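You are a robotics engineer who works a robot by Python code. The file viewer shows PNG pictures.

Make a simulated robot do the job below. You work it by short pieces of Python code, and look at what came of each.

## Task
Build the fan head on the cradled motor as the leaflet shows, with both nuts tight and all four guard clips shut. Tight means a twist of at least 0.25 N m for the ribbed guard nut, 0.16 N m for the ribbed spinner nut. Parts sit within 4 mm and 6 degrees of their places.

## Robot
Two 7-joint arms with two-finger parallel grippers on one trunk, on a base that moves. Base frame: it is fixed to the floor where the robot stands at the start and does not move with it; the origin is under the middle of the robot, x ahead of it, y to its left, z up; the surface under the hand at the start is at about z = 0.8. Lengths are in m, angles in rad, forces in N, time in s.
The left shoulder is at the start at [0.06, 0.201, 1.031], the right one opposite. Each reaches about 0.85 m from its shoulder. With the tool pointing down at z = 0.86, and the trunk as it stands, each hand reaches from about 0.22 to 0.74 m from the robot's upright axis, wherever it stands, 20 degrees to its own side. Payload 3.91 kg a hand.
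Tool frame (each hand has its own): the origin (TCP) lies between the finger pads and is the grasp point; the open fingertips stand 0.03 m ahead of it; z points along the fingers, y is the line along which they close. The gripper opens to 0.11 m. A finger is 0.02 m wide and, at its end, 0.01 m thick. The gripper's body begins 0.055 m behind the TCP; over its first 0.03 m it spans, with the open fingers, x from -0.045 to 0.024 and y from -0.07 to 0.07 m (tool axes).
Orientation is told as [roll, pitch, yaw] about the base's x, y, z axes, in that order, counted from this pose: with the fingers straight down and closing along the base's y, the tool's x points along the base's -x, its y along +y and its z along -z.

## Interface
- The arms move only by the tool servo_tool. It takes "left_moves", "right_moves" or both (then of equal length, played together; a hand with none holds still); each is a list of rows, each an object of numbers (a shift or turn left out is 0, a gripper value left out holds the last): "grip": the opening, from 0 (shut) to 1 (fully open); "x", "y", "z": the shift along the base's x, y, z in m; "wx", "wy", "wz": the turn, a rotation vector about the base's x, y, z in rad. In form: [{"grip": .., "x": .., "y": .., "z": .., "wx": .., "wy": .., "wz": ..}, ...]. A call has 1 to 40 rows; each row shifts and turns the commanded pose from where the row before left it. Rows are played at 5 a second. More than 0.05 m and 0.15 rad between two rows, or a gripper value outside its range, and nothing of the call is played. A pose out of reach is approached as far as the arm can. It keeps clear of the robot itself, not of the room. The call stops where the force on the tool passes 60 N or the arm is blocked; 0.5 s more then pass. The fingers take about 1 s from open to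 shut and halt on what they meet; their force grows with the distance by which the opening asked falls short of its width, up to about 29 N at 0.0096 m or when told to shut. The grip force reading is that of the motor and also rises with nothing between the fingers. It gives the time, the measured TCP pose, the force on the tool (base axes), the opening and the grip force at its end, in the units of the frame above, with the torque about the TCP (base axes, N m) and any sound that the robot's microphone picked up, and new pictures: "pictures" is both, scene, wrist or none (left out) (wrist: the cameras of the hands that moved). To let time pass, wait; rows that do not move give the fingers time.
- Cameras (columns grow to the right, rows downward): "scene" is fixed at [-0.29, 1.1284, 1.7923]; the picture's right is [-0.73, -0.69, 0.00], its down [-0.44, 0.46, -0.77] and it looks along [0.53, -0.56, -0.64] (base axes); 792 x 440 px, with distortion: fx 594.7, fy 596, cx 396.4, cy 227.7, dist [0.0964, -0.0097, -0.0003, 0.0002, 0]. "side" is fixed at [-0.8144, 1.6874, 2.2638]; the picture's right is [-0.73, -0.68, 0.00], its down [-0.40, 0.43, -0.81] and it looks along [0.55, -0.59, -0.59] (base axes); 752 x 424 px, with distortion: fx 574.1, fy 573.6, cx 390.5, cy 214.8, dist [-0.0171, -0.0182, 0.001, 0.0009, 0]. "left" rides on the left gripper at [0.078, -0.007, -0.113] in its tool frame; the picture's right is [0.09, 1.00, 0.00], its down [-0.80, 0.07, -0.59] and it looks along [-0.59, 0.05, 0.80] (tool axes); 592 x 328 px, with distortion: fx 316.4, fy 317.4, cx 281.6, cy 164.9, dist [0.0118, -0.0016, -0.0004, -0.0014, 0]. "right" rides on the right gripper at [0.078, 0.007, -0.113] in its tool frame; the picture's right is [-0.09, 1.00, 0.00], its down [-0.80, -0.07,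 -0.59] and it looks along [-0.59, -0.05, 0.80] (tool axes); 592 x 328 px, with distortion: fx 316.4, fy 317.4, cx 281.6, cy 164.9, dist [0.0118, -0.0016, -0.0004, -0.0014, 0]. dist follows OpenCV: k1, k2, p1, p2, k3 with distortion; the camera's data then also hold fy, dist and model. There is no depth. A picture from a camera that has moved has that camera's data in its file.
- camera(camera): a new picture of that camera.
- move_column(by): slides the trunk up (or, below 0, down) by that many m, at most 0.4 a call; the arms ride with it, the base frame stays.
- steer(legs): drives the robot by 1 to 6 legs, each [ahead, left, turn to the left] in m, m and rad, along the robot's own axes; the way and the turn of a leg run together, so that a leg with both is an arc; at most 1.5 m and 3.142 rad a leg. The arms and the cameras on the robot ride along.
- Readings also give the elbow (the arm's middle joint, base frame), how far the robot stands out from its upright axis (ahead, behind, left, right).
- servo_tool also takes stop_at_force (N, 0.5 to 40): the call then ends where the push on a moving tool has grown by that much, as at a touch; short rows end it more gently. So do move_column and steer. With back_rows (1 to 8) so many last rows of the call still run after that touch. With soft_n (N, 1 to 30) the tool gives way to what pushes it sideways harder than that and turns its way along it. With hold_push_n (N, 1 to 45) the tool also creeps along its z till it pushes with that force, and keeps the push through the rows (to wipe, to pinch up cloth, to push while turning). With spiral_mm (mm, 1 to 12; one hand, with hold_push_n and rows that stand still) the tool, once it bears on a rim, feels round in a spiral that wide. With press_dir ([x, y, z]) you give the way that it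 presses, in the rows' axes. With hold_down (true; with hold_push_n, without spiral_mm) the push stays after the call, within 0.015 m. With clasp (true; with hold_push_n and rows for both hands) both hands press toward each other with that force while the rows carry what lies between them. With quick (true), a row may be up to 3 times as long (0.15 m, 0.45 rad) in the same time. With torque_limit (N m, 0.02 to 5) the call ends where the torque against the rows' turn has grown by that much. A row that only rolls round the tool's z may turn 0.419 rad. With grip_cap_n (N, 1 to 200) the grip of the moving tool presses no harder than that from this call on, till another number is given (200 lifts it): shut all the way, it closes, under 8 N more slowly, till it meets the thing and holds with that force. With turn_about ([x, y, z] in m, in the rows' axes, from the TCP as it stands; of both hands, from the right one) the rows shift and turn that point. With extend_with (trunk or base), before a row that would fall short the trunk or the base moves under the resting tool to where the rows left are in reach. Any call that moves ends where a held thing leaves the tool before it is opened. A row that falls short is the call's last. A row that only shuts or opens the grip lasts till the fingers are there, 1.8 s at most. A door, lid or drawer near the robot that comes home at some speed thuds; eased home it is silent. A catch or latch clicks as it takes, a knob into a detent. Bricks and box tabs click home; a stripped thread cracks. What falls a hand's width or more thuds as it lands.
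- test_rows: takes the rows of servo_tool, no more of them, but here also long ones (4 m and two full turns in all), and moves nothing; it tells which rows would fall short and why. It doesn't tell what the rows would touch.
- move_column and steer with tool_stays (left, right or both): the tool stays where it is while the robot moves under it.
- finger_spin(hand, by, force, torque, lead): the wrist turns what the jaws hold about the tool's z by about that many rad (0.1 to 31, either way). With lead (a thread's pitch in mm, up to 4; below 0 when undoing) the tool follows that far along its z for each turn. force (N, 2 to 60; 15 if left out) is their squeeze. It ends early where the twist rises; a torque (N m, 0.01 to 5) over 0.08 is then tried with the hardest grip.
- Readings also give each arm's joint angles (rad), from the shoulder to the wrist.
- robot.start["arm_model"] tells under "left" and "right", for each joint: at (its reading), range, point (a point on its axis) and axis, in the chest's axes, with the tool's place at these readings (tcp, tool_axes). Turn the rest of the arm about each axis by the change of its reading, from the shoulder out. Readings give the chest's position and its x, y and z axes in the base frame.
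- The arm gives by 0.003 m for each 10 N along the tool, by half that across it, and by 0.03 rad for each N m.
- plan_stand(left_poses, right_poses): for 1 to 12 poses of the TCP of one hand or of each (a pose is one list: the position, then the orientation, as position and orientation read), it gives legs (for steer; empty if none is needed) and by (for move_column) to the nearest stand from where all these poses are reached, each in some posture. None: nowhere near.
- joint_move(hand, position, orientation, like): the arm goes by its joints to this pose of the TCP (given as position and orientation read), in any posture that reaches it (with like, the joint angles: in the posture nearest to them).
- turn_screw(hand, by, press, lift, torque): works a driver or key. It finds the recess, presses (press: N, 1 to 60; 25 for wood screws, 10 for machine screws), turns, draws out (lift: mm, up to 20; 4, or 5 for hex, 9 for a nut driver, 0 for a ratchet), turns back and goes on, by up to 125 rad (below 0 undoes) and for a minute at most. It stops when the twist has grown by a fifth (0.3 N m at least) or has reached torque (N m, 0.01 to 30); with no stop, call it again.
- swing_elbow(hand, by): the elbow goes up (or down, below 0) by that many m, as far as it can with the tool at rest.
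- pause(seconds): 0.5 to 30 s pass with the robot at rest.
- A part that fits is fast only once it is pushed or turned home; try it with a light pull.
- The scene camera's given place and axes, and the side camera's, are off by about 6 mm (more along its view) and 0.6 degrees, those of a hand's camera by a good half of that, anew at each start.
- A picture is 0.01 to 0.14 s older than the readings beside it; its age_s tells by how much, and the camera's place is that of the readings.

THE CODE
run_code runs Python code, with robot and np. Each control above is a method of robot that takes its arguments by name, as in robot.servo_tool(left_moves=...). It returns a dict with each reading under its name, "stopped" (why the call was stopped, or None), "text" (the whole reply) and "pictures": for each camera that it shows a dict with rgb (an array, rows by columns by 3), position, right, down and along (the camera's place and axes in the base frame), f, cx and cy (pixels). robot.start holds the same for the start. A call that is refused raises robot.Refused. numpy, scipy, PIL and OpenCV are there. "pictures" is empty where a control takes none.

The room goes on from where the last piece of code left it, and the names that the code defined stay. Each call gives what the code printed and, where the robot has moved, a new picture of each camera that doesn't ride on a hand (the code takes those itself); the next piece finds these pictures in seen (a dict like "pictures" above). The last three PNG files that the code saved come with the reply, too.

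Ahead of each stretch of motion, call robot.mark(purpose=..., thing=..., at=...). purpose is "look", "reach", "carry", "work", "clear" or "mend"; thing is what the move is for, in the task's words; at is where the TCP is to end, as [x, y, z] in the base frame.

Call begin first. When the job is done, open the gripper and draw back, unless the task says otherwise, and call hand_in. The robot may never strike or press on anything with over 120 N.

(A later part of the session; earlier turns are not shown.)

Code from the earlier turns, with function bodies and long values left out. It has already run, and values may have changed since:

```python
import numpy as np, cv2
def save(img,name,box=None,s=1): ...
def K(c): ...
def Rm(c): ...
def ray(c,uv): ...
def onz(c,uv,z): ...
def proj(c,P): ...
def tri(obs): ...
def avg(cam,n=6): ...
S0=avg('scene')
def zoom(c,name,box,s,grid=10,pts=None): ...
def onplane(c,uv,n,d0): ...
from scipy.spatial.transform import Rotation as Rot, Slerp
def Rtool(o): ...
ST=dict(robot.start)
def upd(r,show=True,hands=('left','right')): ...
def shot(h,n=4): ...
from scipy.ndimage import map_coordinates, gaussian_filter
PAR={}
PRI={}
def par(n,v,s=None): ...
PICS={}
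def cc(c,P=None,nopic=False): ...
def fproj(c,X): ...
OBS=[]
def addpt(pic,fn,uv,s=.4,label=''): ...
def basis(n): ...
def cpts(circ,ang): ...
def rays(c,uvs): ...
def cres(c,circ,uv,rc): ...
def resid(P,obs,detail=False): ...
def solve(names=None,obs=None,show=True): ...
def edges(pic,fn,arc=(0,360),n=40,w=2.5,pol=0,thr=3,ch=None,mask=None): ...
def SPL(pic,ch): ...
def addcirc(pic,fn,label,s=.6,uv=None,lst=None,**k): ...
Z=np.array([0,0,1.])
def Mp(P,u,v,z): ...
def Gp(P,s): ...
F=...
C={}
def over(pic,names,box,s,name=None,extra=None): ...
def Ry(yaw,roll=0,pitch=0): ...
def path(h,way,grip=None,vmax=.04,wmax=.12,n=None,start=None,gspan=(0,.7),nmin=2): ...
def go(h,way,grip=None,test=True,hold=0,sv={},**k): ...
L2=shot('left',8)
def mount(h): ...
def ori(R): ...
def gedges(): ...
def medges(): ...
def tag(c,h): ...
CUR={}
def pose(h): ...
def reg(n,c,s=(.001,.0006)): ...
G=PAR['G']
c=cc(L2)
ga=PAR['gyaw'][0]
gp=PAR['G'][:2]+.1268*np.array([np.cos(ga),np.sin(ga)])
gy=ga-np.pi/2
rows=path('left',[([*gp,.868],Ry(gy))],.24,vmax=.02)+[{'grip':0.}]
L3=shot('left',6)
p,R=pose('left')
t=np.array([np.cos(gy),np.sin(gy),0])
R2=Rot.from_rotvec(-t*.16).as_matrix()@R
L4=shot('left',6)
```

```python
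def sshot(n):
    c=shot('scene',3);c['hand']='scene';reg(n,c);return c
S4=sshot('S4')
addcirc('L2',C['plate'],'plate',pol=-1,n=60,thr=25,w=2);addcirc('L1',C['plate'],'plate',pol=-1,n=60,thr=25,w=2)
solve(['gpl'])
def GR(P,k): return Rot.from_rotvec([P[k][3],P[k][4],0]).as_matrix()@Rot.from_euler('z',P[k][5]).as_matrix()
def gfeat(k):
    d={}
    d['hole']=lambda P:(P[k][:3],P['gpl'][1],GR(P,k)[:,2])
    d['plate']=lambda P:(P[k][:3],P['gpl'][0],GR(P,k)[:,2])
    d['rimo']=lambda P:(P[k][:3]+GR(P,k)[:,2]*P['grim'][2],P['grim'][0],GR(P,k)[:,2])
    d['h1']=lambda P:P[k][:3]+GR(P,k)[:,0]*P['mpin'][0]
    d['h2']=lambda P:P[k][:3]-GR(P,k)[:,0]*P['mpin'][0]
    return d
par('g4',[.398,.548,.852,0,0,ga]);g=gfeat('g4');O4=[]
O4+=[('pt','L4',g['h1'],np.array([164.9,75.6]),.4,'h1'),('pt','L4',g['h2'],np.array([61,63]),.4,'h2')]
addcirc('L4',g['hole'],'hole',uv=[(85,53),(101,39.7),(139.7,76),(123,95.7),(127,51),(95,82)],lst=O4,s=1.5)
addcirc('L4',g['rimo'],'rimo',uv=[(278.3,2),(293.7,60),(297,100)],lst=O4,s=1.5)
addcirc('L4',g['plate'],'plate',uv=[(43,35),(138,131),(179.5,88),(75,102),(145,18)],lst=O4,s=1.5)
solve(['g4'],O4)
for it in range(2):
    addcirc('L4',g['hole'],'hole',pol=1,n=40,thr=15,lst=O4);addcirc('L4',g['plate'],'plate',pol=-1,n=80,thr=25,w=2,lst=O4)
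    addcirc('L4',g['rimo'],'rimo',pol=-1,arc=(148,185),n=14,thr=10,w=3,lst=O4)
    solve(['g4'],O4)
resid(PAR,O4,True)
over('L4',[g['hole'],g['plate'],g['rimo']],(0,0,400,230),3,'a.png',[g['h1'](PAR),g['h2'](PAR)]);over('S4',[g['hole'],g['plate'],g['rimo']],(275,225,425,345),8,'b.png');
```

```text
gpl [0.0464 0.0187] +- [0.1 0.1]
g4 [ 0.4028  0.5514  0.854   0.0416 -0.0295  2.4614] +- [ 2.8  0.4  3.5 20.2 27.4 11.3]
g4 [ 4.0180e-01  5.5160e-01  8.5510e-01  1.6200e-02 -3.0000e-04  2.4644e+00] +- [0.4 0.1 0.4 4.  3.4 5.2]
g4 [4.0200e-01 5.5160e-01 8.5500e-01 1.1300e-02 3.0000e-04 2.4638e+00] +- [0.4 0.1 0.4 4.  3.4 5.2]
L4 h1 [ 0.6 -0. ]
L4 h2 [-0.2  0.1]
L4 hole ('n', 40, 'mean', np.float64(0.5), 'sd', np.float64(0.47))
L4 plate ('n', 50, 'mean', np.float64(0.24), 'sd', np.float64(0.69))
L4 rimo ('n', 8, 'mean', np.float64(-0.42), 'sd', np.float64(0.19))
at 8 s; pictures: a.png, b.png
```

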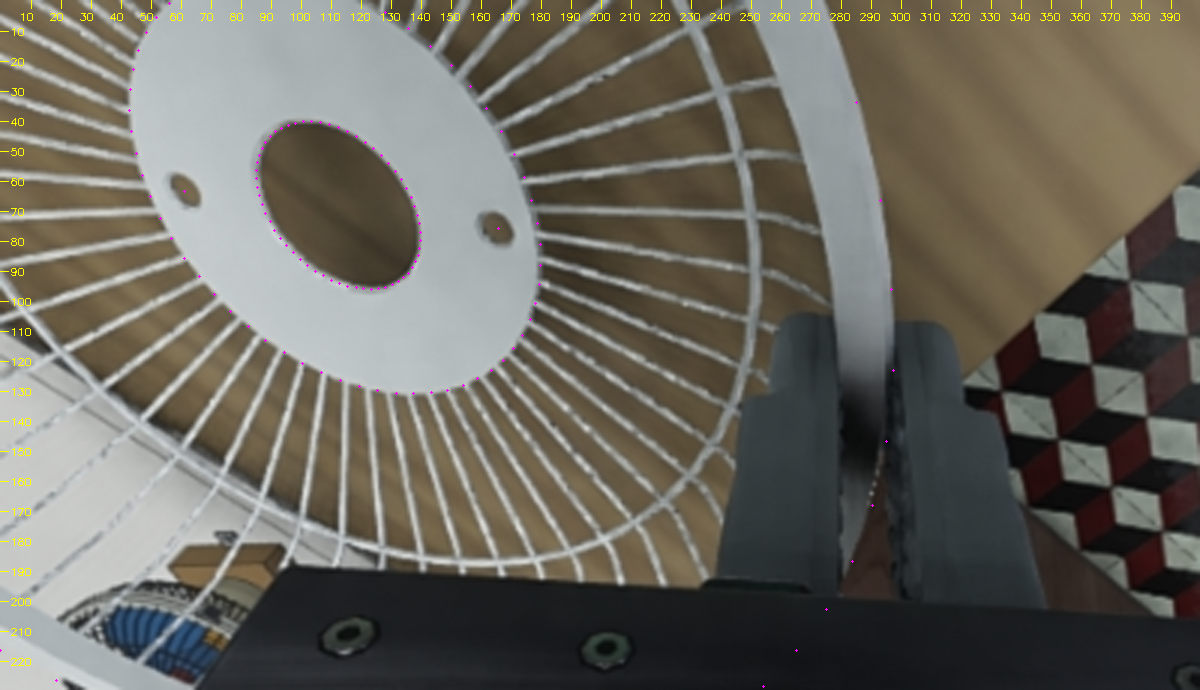

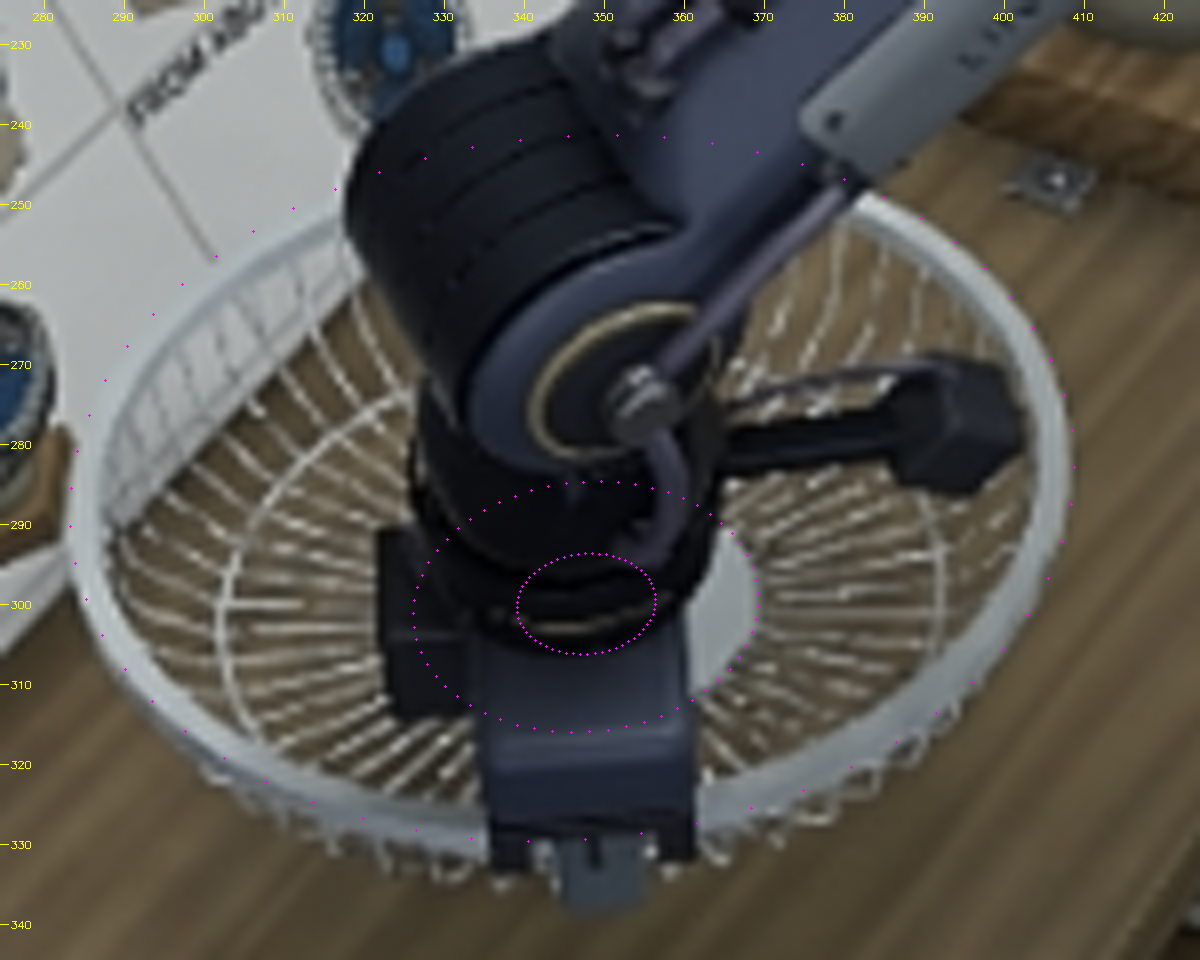

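```python
def ridge(pic,fn,arc=(0,360),n=60,w=3,thr=20,mask=None,hw=25):
    c=cc(PICS[pic]);circ=fn(PAR);ang=np.radians(np.linspace(arc[0],arc[1],n,endpoint=False))
    p=fproj(c,cpts(circ,ang));t=fproj(c,cpts(circ,ang+1e-3))-p;t/=np.linalg.norm(t,axis=1)[:,None];nn=np.c_[t[:,1],-t[:,0]]
    H,W=c['rgb'].shape[:2];s=np.arange(-w-hw*.1,w+hw*.1+.01,.1);out=[]
    for pi,ni,ti in zip(p,nn,t):
        if not(4<pi[0]<W-5 and 4<pi[1]<H-5):continue
        if mask is not None and mask(pi):continue
        v=np.mean([map_coordinates(SPL(pic,(0,0,1)),[pi[1]+s*ni[1]+k*ti[1],pi[0]+s*ni[0]+k*ti[0]],order=3,prefilter=False,mode='nearest') for k in np.arange(-3,3.1,1)],0)
        v=gaussian_filter(v,7);g=v[hw:-hw]-(v[:-2*hw]+v[2*hw:])/2;i=np.argmax(g)
        if g[i]>thr and 0<i<len(g)-1: out.append(pi+ni*s[i+hw])
    return np.array(out)
C['ring']=lambda P:(P['G']+Z*P['gring'][1],P['gring'][0],Z)
PAR['gring'][:]=[.097,.005]
for it in range(2):
    for p_ in ['L0','L1','L2','S0']:
        addcirc(p_,C['ring'],'ring',uv=ridge(p_,C['ring'],thr=12,w=3 if it==0 else 1.5),s=.5)
    solve(['gring'])
solve(show=False);resid(PAR,[o for o in OBS if o[5]=='ring'],True);print(PAR['gring'],PAR['grim'],PAR['G'],PAR['M'],PAR['mz'],PAR['cam_left'])
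_gf=gfeat
def gfeat(k):
    d=_gf(k);d['ring']=lambda P:(P[k][:3]+GR(P,k)[:,2]*P['gring'][1],P['gring'][0],GR(P,k)[:,2]);return d
g=gfeat('g4')
for it in range(2):
    addcirc('L4',g['ring'],'ring',uv=ridge('L4',g['ring'],thr=12,w=4,n=120,mask=lambda p:p[1]>186 or p[0]>240 and p[1]>115 or p[0]<120 and p[1]>100),s=.4,lst=O4)
    addcirc('S4',g['rimo'],'rimo',pol=-1,arc=(-125,-60),n=14,thr=15,w=3,lst=O4,s=.4)
    addcirc('S4',g['ring'],'ring',uv=ridge('S4',g['ring'],arc=(20,70),n=8,thr=10,w=2),lst=O4,s=.4)
    solve(['g4','pic_L4'],O4)
resid(PAR,O4,True)
over('L4',[g['hole'],g['plate'],g['rimo'],g['ring']],(0,0,400,230),3,'a.png',[g['h1'](PAR),g['h2'](PAR)]);over('S4',[g['ring'],g['plate'],g['rimo']],(275,225,425,345),8,'b.png');
```

```text
gring [0.0962 0.0062] +- [0.1 0.1]
gring [0.0962 0.0061] +- [0.1 0.1]
L0 ring ('n', 56, 'mean', np.float64(0.01), 'sd', np.float64(0.08))
L1 ring ('n', 48, 'mean', np.float64(0.03), 'sd', np.float64(0.1))
L2 ring ('n', 25, 'mean', np.float64(-0.07), 'sd', np.float64(0.12))
S0 ring ('n', 47, 'mean', np.float64(0.09), 'sd', np.float64(0.37))
[0.09606497 0.00544877] [0.13049853 0.1235     0.05426335] [0.39889674 0.54738082 0.79848085] [0.48729614 0.21904462] [0.89034568 0.91178169 0.96438393 0.89980762 0.83180965] [-0.00100966  0.00226835  0.00521354 -0.00329324 -0.00019125 -0.00538755]
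g4 [0.4006 0.5523 0.8557 0.0096 0.011  2.4667] +- [0.5 0.4 0.5 2.2 2.1 5.2]
g4 [0.4006 0.5523 0.8557 0.0098 0.0105 2.4666] +- [0.5 0.4 0.5 2.2 2.1 5.2]
L4 h1 [0.6 0.1]
L4 h2 [-0.2  0.3]
L4 hole ('n', 40, 'mean', np.float64(0.5), 'sd', np.float64(0.51))
L4 plate ('n', 50, 'mean', np.float64(0.17), 'sd', np.float64(0.6))
L4 rimo ('n', 8, 'mean', np.float64(-1.07), 'sd', np.float64(0.42))
L4 ring ('n', 32, 'mean', np.float64(0.12), 'sd', np.float64(0.4))
S4 rimo ('n', 11, 'mean', np.float64(0.07), 'sd', np.float64(0.3))
S4 ring ('n', 8, 'mean', np.float64(0.03), 'sd', np.float64(0.19))
at 8 s; pictures: a.png, b.png
```

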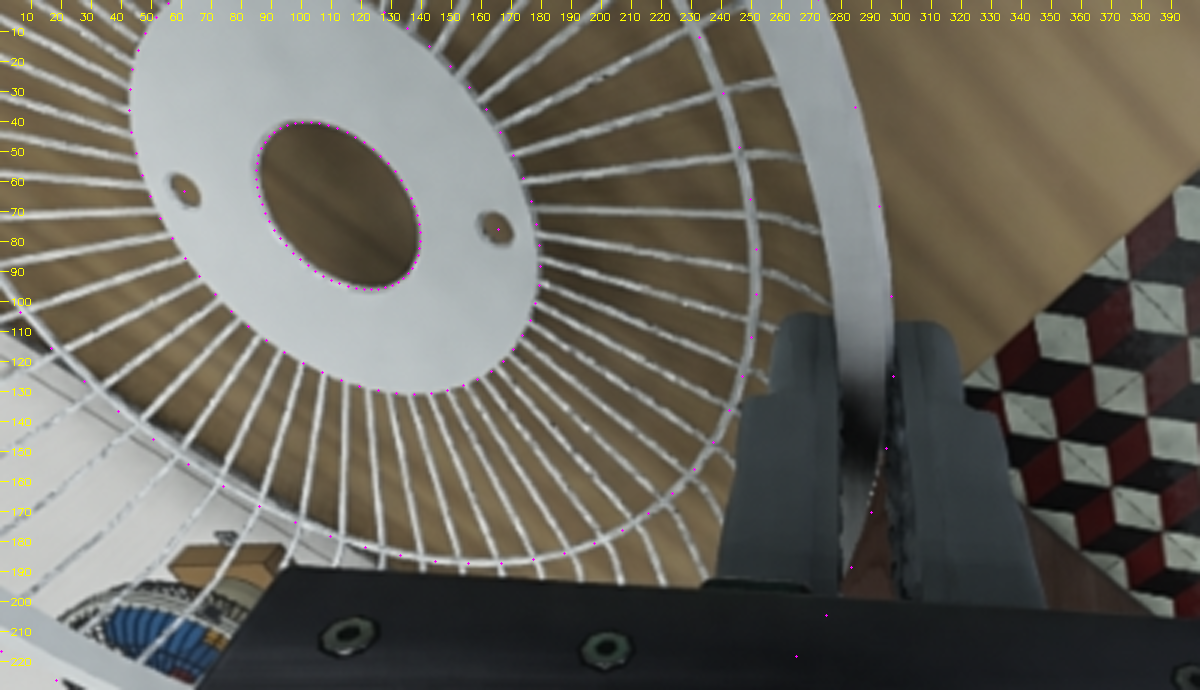

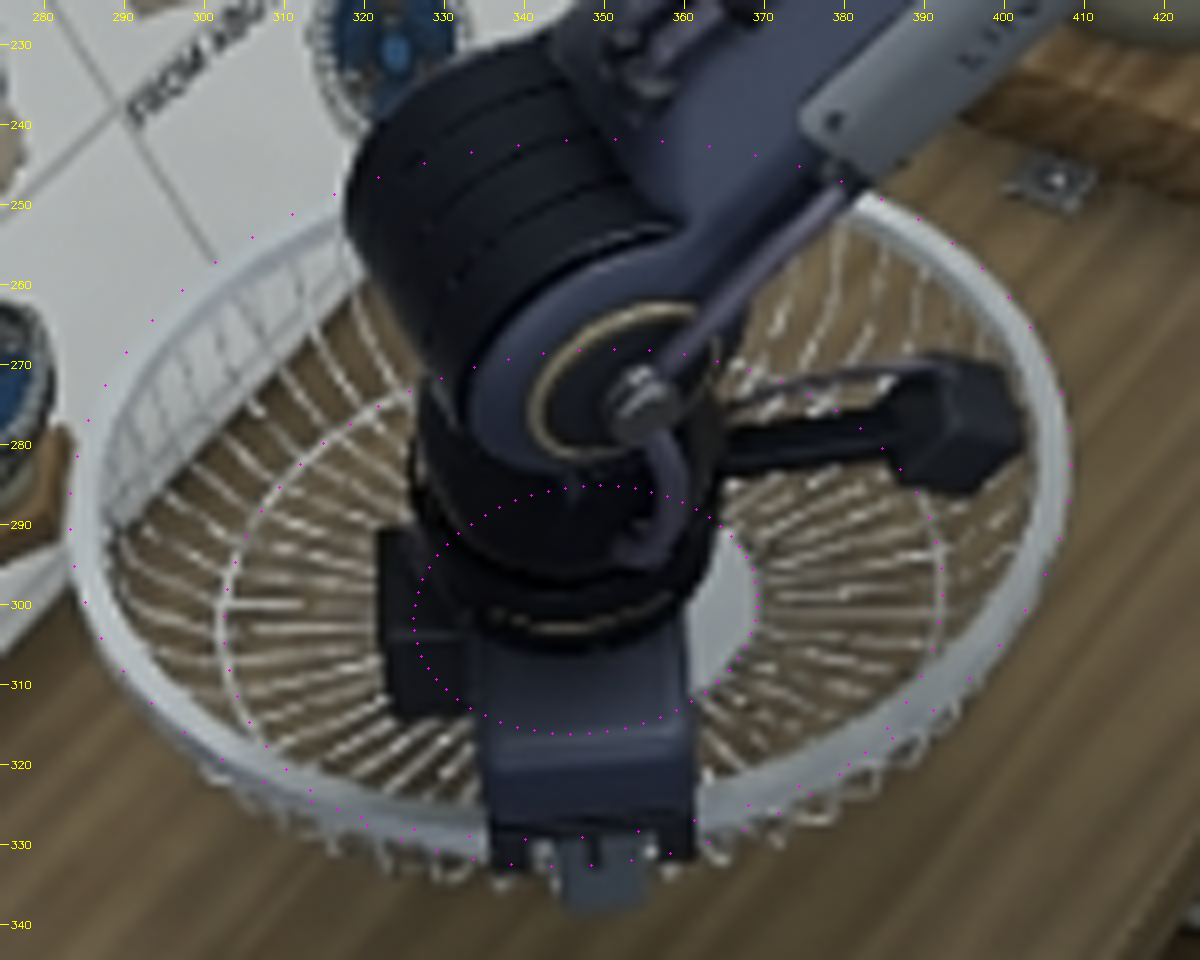

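```python
for it in range(3):
    addcirc('L4',g['ring'],'ring',uv=ridge('L4',g['ring'],thr=10,w=3,n=120,mask=lambda p:p[1]>186 or p[0]>240 and p[1]>115),s=.3,lst=O4)
    addcirc('L4',g['hole'],'hole',pol=1,n=20,thr=15,lst=O4,s=1.);addcirc('L4',g['plate'],'plate',pol=-1,n=40,thr=25,w=2,lst=O4,s=1.)
    addcirc('S4',g['rimo'],'rimo2',uv=[(316.3,250.3),(301.5,258.6),(290,270)],lst=O4,s=.4)
    solve(['g4','pic_L4'],O4)
resid(PAR,O4,True)
over('L4',[g['hole'],g['plate'],g['rimo'],g['ring']],(0,0,400,230),3,'a.png',[g['h1'](PAR),g['h2'](PAR)]);
```

```text
g4 [0.4001 0.5525 0.8557 0.0122 0.0203 2.4682] +- [0.4 0.4 0.5 2.  1.7 5.1]
g4 [0.4001 0.5525 0.8556 0.0121 0.0201 2.4682] +- [0.4 0.4 0.5 2.  1.7 5.1]
g4 [0.4001 0.5525 0.8556 0.0122 0.0202 2.4681] +- [0.4 0.4 0.5 2.  1.7 5.1]
L4 h1 [ 0.6 -0. ]
L4 h2 [ 0.3 -0. ]
L4 rimo ('n', 8, 'mean', np.float64(-2.17), 'sd', np.float64(0.56))
S4 rimo ('n', 11, 'mean', np.float64(0.01), 'sd', np.float64(0.28))
S4 ring ('n', 8, 'mean', np.float64(-0.14), 'sd', np.float64(0.1))
L4 ring ('n', 52, 'mean', np.float64(0.11), 'sd', np.float64(0.29))
L4 hole ('n', 20, 'mean', np.float64(0.42), 'sd', np.float64(0.4))
L4 plate ('n', 28, 'mean', np.float64(0.08), 'sd', np.float64(0.83))
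S4 rimo2 ('n', 3, 'mean', np.float64(0.72), 'sd', np.float64(0.23))
at 8 s; pictures: a.png
```

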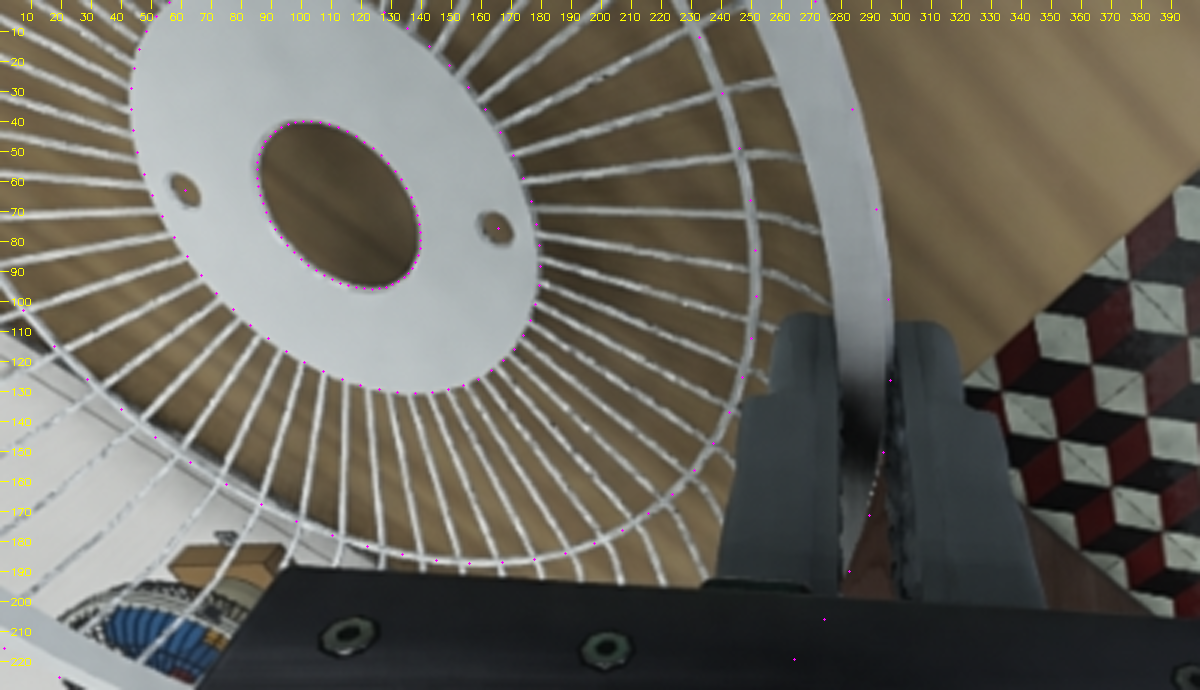

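```python
def inhand(c,pos,R): return c['tR'].T@(np.array(pos)-c['tp']),c['tR'].T@R
def toolfor(ih,pos,R):
    Rt=R@ih[1].T;return np.array(pos)-Rt@ih[0],Rt
def Rz(a): return Rot.from_euler('z',a).as_matrix()
IH=inhand(L4,PAR['g4'][:3],GR(PAR,'g4'));print(IH[0])
M=PAR['M'];ty=PAR['myaw'][0]+np.pi/2
way=[toolfor(IH,[.412,.51,.955],Rz(2.36)),toolfor(IH,[.44,.40,.995],Rz(2.15)),toolfor(IH,[M[0]-.003,M[1]+.012,.995],Rz(ty+.02)),toolfor(IH,[*M,.978],Rz(ty))]
print(way[-1][0],ori(way[-1][1]))
go('left',way,vmax=.03,wmax=.08,hold=1)
L5=shot('left',6);reg('L5',L5);R5=shot('right',6);reg('R5',R5);S5=sshot('S5')
par('g5',[*M,.978,0,0,ty]);g=gfeat('g5')
over('L5',[g['hole'],g['plate'],g['rimo'],g['ring']],(0,0,400,230),3,'a.png',[g['h1'](PAR),g['h2'](PAR),F['tip'](PAR)]);
over('R5',[g['hole'],g['plate'],g['rimo'],g['ring']],(200,0,592,200),3,'b.png',[g['h1'](PAR),g['h2'](PAR),F['tip'](PAR)]);
```

```text
[-0.00337842 -0.11386836  0.09135267]
[0.45631509 0.34369184 1.04746923] [-0.18003052 -0.00501043  0.2145954 ]
t 11.8 stopped: None
  left [0.453, 0.3432, 1.0469] [-0.183, -0.012, 0.216] F [-0.3, -0.5, -2.1] T [0.2, 0.05, -0.02] w 0.008 gf 28.7 q [0.178, 0.063, 0.258, 1.88, -0.195, 1.213, 0.119]
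  > left joints allow a turn about the tool's z of: [3.142, -2.793]
at 12 s; pictures: scene, side, a.png, b.png
```

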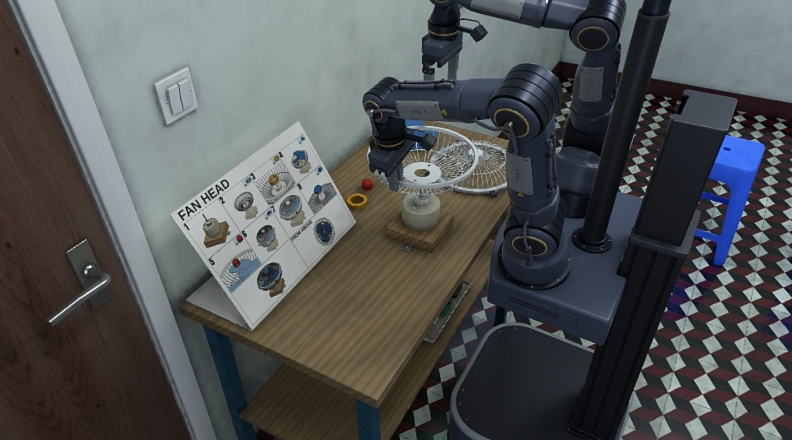

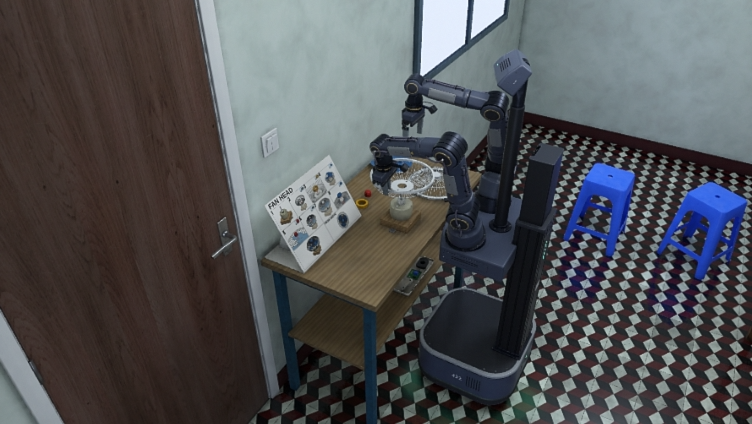

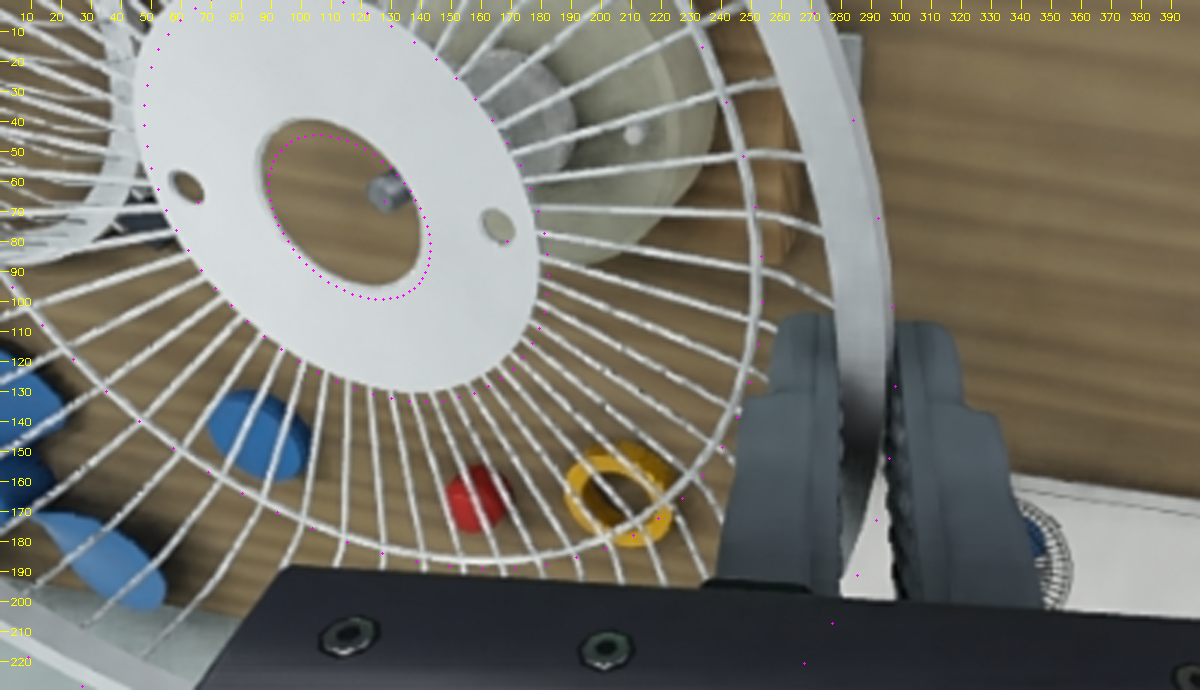

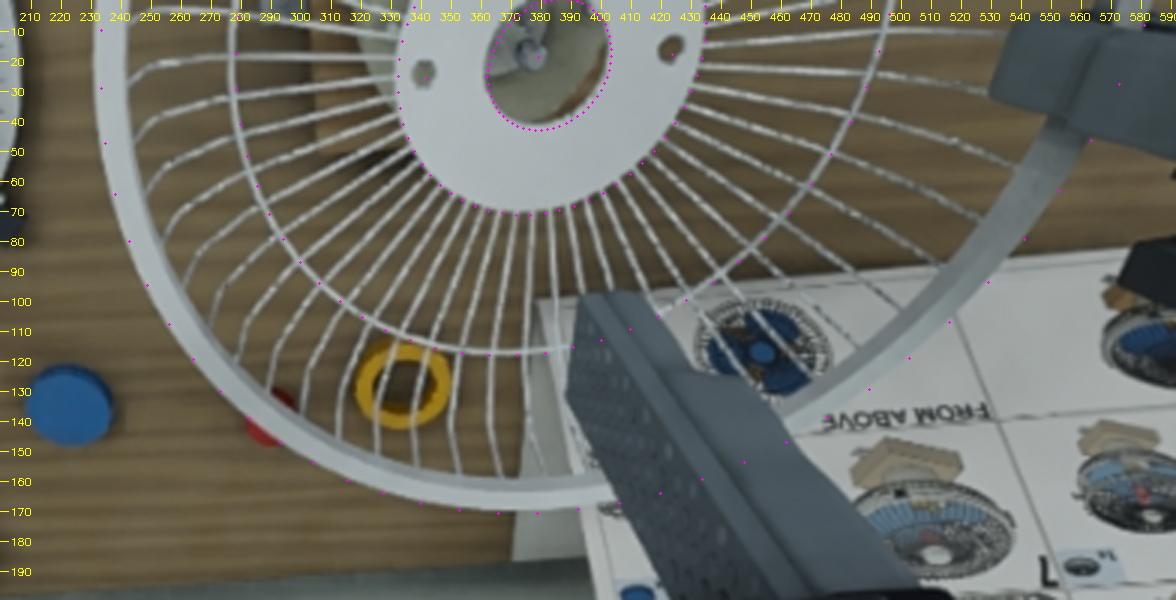

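```python
a=zoom(L5,None,(110,20,230,90),10,5);b=zoom(R5,None,(325,0,445,45),10,5);save(np.vstack([a,b]),'a.png')
O5=[]
for pic,d in {'L5':dict(h1=(165.7,74.7),h2=(61.7,61.7)),'R5':dict(h1=(423.4,15.8),h2=(341,23.8))}.items():
    for k,uv in d.items(): O5.append(('pt',pic,g[k],np.array(uv),.4,k))
solve(['g5'],O5+[('pt','L5',lambda P:P['g5'][:3],np.array([112.5,67]),2,'c')]) if False else None
Rg=L5['tR']@IH[1];PAR['g5'][:3]=L5['tp']+L5['tR']@IH[0];PAR['g5'][5]=np.arctan2(Rg[1,0],Rg[0,0])
def gobs(g,O,L=None,Rr=None,S=None):
    if L:
        addcirc(L,g['ring'],'ring',uv=ridge(L,g['ring'],thr=10,w=3,n=90,mask=lambda p:p[1]>186 or p[0]>240 and p[1]>115 or (p[0]>228 and p[1]<20)),s=.4,lst=O)
        addcirc(L,g['hole'],'hole',pol=1,n=20,thr=15,lst=O,s=1.);addcirc(L,g['plate'],'plate',pol=-1,n=40,thr=25,w=2,lst=O,s=1.)
    if Rr:
        addcirc(Rr,g['ring'],'ring',uv=ridge(Rr,g['ring'],thr=10,w=3,n=90,mask=lambda p:385<p[0]<430 and p[1]>90),s=.4,lst=O)
        addcirc(Rr,g['rimo'],'rimo',pol=-1,arc=(-80,10),n=20,thr=15,w=3,lst=O,s=.5)
        addcirc(Rr,g['hole'],'hole',pol=1,n=20,thr=15,lst=O,s=1.);addcirc(Rr,g['plate'],'plate',pol=-1,n=40,thr=25,w=2,lst=O,s=1.)
    if S:
        addcirc(S,g['rimo'],'rimo',pol=-1,arc=(-60,-10),n=8,thr=15,w=2,lst=O,s=.5)
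for it in range(2):
    gobs(g,O5,'L5','R5');solve(['g5','pic_L5','pic_R5'],O5)
resid(PAR,O5,True);print(PAR['pic_L5'],PAR['pic_R5'])
```

```text
g5 [ 0.485   0.2174  0.9787  0.0072 -0.002   1.8201] +- [0.5 0.5 0.5 1.9 2.3 4.3]
g5 [ 0.485   0.2174  0.9787  0.0079 -0.0021  1.8205] +- [0.5 0.5 0.5 1.9 2.2 4.3]
L5 h1 [-0.2  0.6]
L5 h2 [0.2 0.2]
R5 h1 [-0.2 -0.2]
R5 h2 [-0.1  0.1]
L5 ring ('n', 40, 'mean', np.float64(-0.0), 'sd', np.float64(0.12))
L5 hole ('n', 20, 'mean', np.float64(0.29), 'sd', np.float64(0.54))
L5 plate ('n', 27, 'mean', np.float64(-0.02), 'sd', np.float64(0.59))
R5 ring ('n', 42, 'mean', np.float64(0.02), 'sd', np.float64(0.08))
R5 rimo ('n', 20, 'mean', np.float64(-0.01), 'sd', np.float64(0.07))
R5 hole ('n', 16, 'mean', np.float64(0.04), 'sd', np.float64(0.27))
R5 plate ('n', 20, 'mean', np.float64(-0.26), 'sd', np.float64(0.26))
[-2.53012230e-04  7.45939759e-05 -6.60244155e-05 -9.89852483e-05
  5.00866300e-04  2.34036634e-04] [ 4.09892354e-04  1.40453199e-05 -2.43102905e-04 -2.54283544e-06
 -5.13723098e-04 -2.26851559e-04]
at 12 s; pictures: a.png
```

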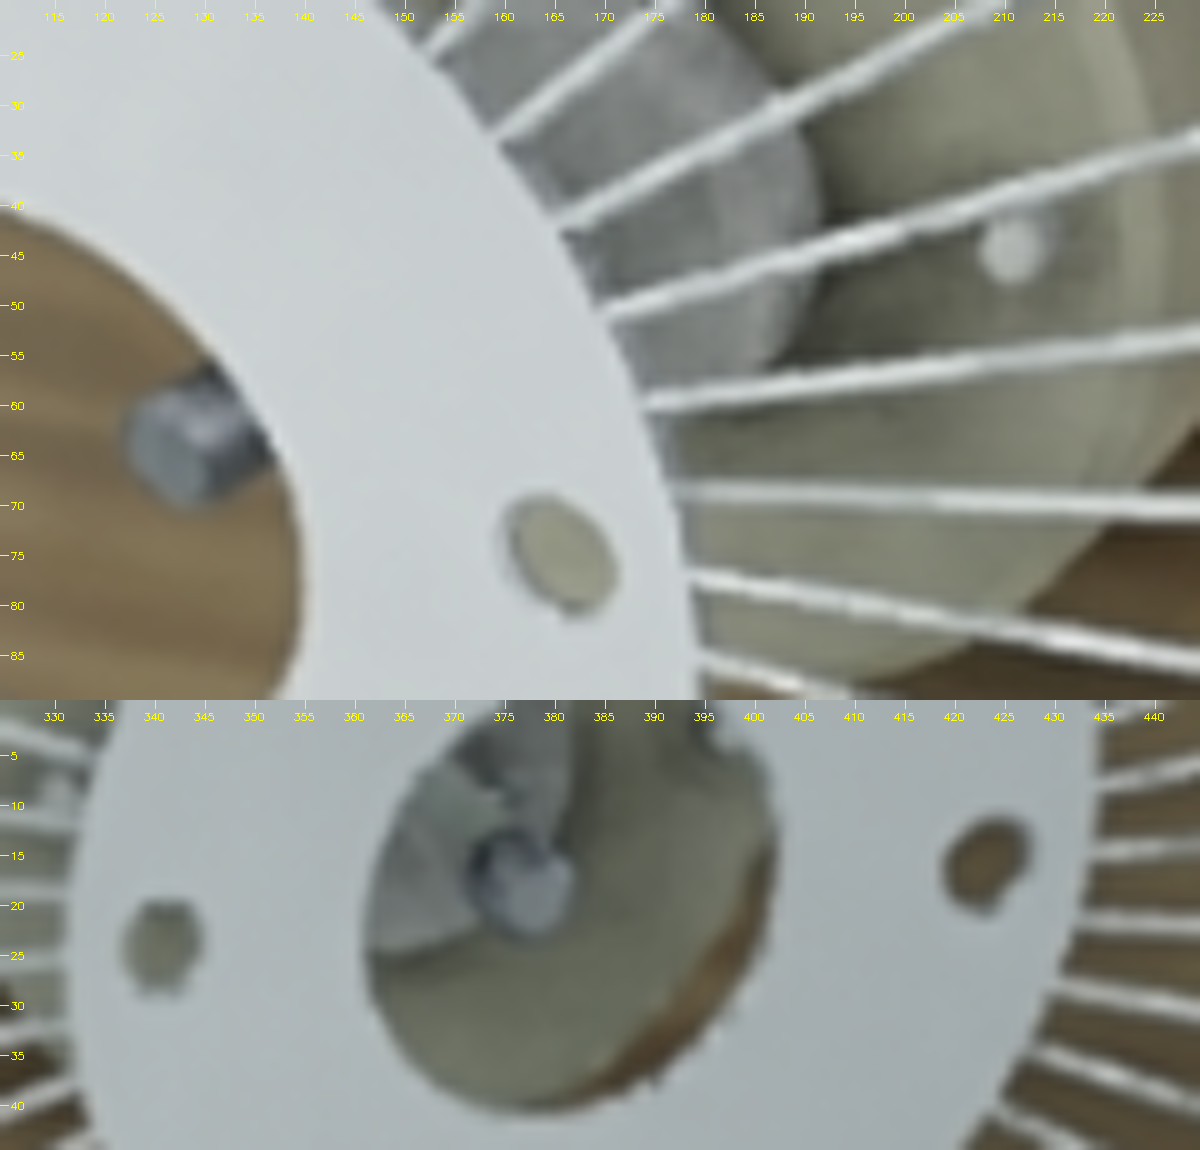

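```python
for pic,d in {'L5':dict(tip=(126.3,65),pinL=(210.3,44.8)),'R5':dict(tip=(377.6,19.0),pinL=(397.8,2.0),pinR=(330.5,9))}.items():
    for k,uv in d.items(): addpt(pic,F[k],uv,.4,k)
OBS+=O5
solve(show=False);print(PAR['g5'].round(4),PAR['M'].round(4),PAR['mz'].round(4),PAR['myaw'],PAR['cam_left'].round(4),PAR['cam_right'].round(4))
resid(PAR,[o for o in OBS if o[1] in('L5','R5')],True)
def relmove(h,pos0,R0_,pos1,R1_):
    """tool pose that takes the held thing from (pos0,R0) to (pos1,R1)"""
    p,R=pose(h);D=R1_@R0_.T;return np.array(pos1)+D@(p-np.array(pos0)),D@R
M=PAR['M'];ty=PAR['myaw'][0]+np.pi/2
w=relmove('left',PAR['g5'][:3],GR(PAR,'g5'),[*M,.918],Rz(ty));print(w[0]-pose('left')[0])
go('left',[w],vmax=.016,hold=1)
L6=shot('left',6);reg('L6',L6);R6=shot('right',6);reg('R6',R6)
par('g6',[*M,.918,0,0,ty]);g=gfeat('g6')
over('L6',[g['hole'],g['plate'],g['rimo'],g['ring'],C['collar']],(30,10,230,140),6,'a.png',[g['h1'](PAR),g['h2'](PAR),F['tip'](PAR)]);
over('R6',[g['hole'],g['plate'],g['rimo'],g['ring'],C['collar']],(240,0,480,150),5,'b.png',[g['h1'](PAR),g['h2'](PAR),F['tip'](PAR)]);
```

```text
[ 0.485   0.2177  0.9788  0.0076 -0.0026  1.8205] [0.4872 0.2186] [0.89   0.9115 0.9643 0.8994 0.8314] [0.25109821] [-0.0003  0.0019  0.0053 -0.0032 -0.     -0.0054] [ 0.0008 -0.0012  0.0009  0.0013 -0.0015  0.0021]
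L5 tip [ 0.2 -0.1]
L5 pinL [-0.3 -0.2]
R5 tip [ 0.4 -0. ]
R5 pinL [-0.1  0.2]
R5 pinR [0.1 0.3]
L5 h1 [-0.   0.7]
L5 h2 [0.1 0.3]
R5 h1 [-0.1 -0.2]
R5 h2 [-0.2  0.1]
L5 ring ('n', 40, 'mean', np.float64(0.0), 'sd', np.float64(0.12))
L5 hole ('n', 20, 'mean', np.float64(0.23), 'sd', np.float64(0.57))
L5 plate ('n', 27, 'mean', np.float64(0.01), 'sd', np.float64(0.54))
R5 ring ('n', 42, 'mean', np.float64(0.01), 'sd', np.float64(0.08))
R5 rimo ('n', 20, 'mean', np.float64(0.0), 'sd', np.float64(0.07))
R5 hole ('n', 16, 'mean', np.float64(0.0), 'sd', np.float64(0.28))
R5 plate ('n', 20, 'mean', np.float64(-0.24), 'sd', np.float64(0.27))
[ 0.00221179  0.00137308 -0.06163772]
t 13.6 stopped: None
  left [0.4571, 0.345, 0.9851] [-0.193, -0.001, 0.215] F [-0.5, -0.4, -0.9] T [0.17, 0.04, 0.02] w 0.008 gf 29.2 q [0.209, 0.161, 0.22, 1.974, -0.225, 1.025, 0.099]
  > left joints allow a turn about the tool's z of: [3.142, -2.967]
at 14 s; pictures: scene, side, a.png, b.png
```

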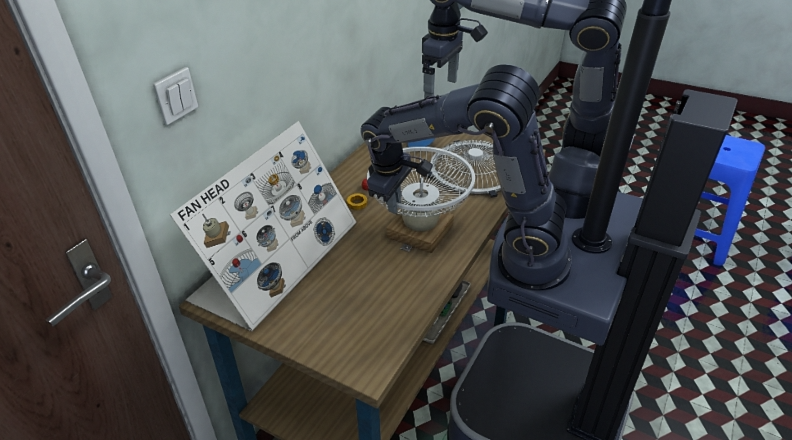

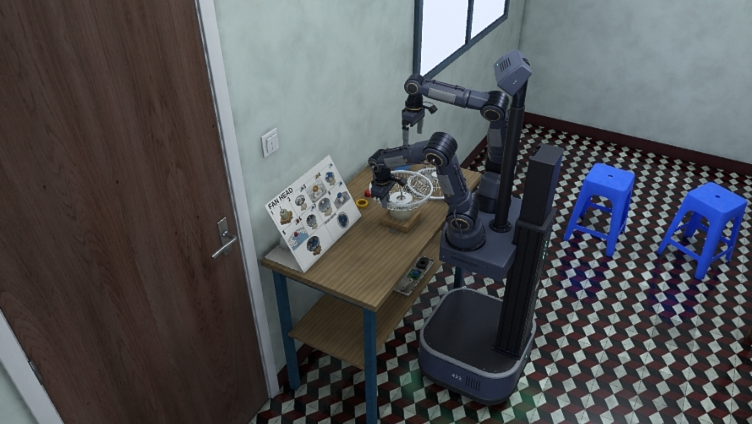

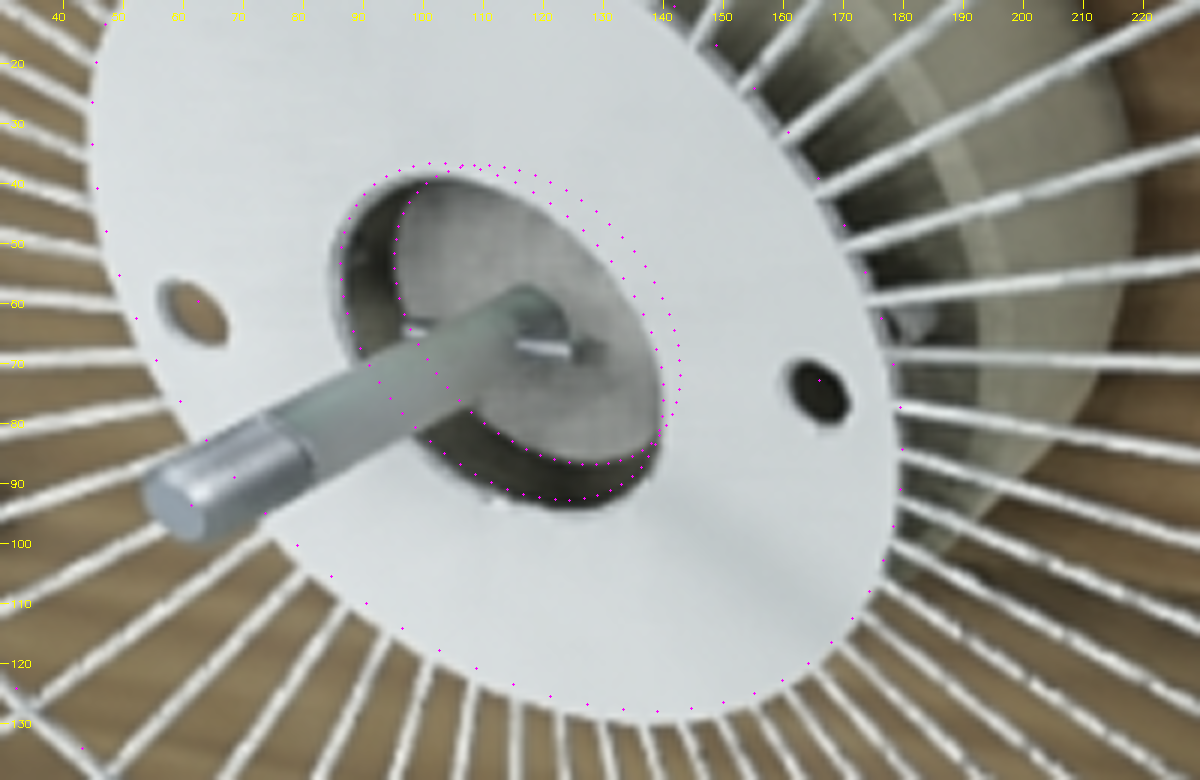

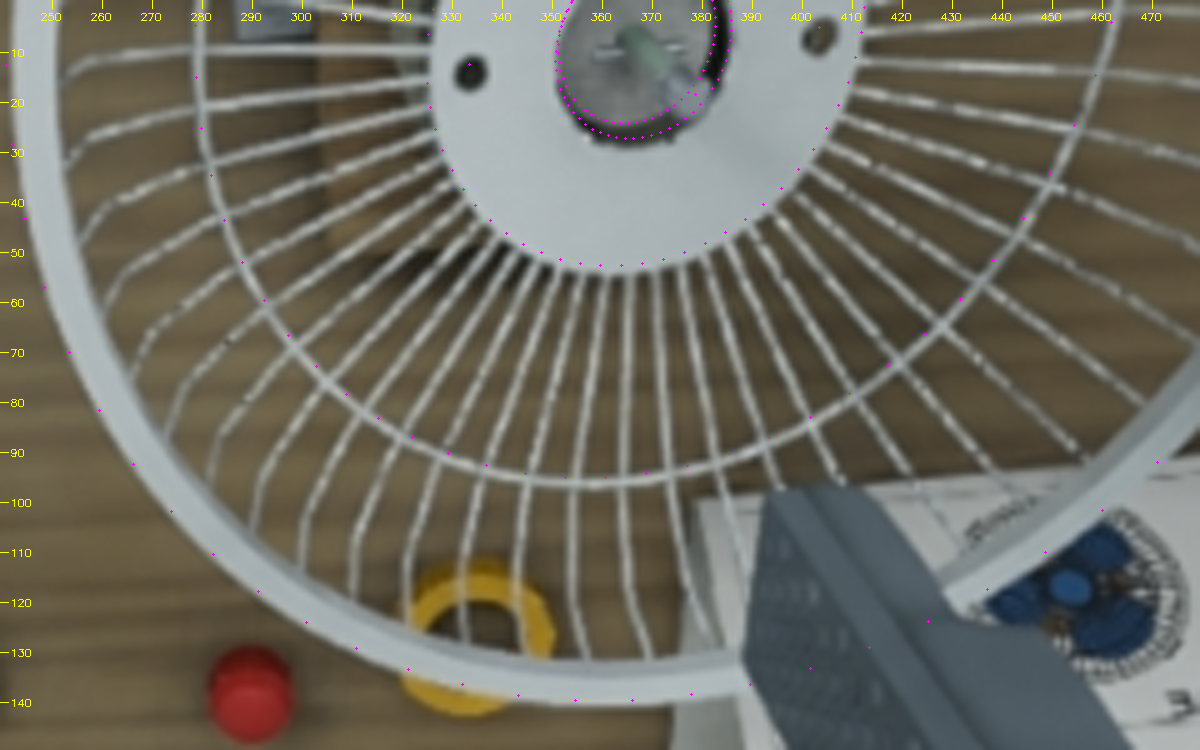

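```python
O6=[]
for pic,d in {'L6':dict(h1=(165.9,74.6),h2=(61.7,61.5)),'R6':dict(h1=(403.4,6.7),h2=(333.7,14.1))}.items():
    for k,uv in d.items(): O6.append(('pt',pic,g[k],np.array(uv),.4,k))
for pic,d in {'L6':dict(tip=(58.8,94.2)),'R6':dict(tip=(377.6,19.0))}.items():
    for k,uv in d.items(): O6.append(('pt',pic,F[k],np.array(uv),.4,k))
for it in range(2):
    gobs(g,O6,'L6','R6');addcirc('L6',C['collar'],'collar',pol=-1,arc=(-110,50),n=20,thr=15,w=2,lst=O6,s=.5);addcirc('R6',C['collar'],'collar',pol=-1,arc=(-20,130),n=12,thr=15,w=2,lst=O6,s=.5)
    solve(['g6','pic_L6','pic_R6'],O6,show=False)
OBS+=O6;solve(show=False);resid(PAR,O6,True)
print(PAR['g6'].round(4),PAR['M'].round(4),PAR['mz'].round(4),PAR['myaw']+np.pi/2,PAR['mr'],PAR['cam_left'].round(4),PAR['cam_right'].round(4))
```

```text
L6 h1 [-0.1  0.5]
L6 h2 [0.3 0.3]
R6 h1 [0.3 0.1]
R6 h2 [0.1 0.1]
L6 tip [ 0.6 -0.1]
R6 tip [0.5 0.3]
L6 ring ('n', 42, 'mean', np.float64(0.01), 'sd', np.float64(0.13))
L6 hole ('n', 19, 'mean', np.float64(0.14), 'sd', np.float64(0.43))
L6 plate ('n', 26, 'mean', np.float64(-0.2), 'sd', np.float64(0.68))
R6 ring ('n', 46, 'mean', np.float64(0.03), 'sd', np.float64(0.09))
R6 rimo ('n', 20, 'mean', np.float64(-0.01), 'sd', np.float64(0.11))
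R6 hole ('n', 12, 'mean', np.float64(-0.25), 'sd', np.float64(0.44))
R6 plate ('n', 23, 'mean', np.float64(-0.18), 'sd', np.float64(0.15))
L6 collar ('n', 17, 'mean', np.float64(0.07), 'sd', np.float64(0.19))
R6 collar ('n', 10, 'mean', np.float64(-0.15), 'sd', np.float64(0.17))
[ 0.488   0.2194  0.9188 -0.0044  0.0042  1.8211] [0.4873 0.2183] [0.8894 0.9105 0.9647 0.8991 0.8308] [1.82177093] [0.04775257 0.01679068] [ 0.0005  0.0015  0.0054 -0.0032  0.0001 -0.0053] [ 0.0018 -0.0024  0.0007  0.0015 -0.0014  0.0021]
at 14 s; pictures: none, as the robot has not moved
```

```python
M=PAR['M'];ty=PAR['myaw'][0]+np.pi/2
w1=relmove('left',PAR['g6'][:3],GR(PAR,'g6'),[*M,.915],Rz(ty));w2=relmove('left',PAR['g6'][:3],GR(PAR,'g6'),[*M,.8915],Rz(ty))
go('left',[w1,w2],vmax=.004,hold=2,sv=dict(stop_at_force=3))
L7=shot('left',6);reg('L7',L7);R7=shot('right',6);reg('R7',R7)
zoom(L7,'a.png',(30,10,230,140),6);zoom(R7,'b.png',(280,0,440,90),7);
```

```text
t 16.0 stopped: stopped in row 10 (left hand): the force on the tool changed by as much as was asked; the commanded pose now lies on the row's line, as far along as the tool got
  left [0.4567, 0.3437, 0.9619] [-0.185, -0.009, 0.216] F [-0.4, 0.7, -1.8] T [0.15, 0.07, -0.02] w 0.008 gf 29.2 q [0.215, 0.197, 0.206, 2.019, -0.257, 0.937, 0.112]
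  > left joints allow a turn about the tool's z of: [4.014, -2.967]
  > stopped in row 10 (left hand): the force on the tool changed by as much as was asked; the commanded pose now lies on the row's line, as far along as the tool got
at 16 s; pictures: scene, side, a.png, b.png
```

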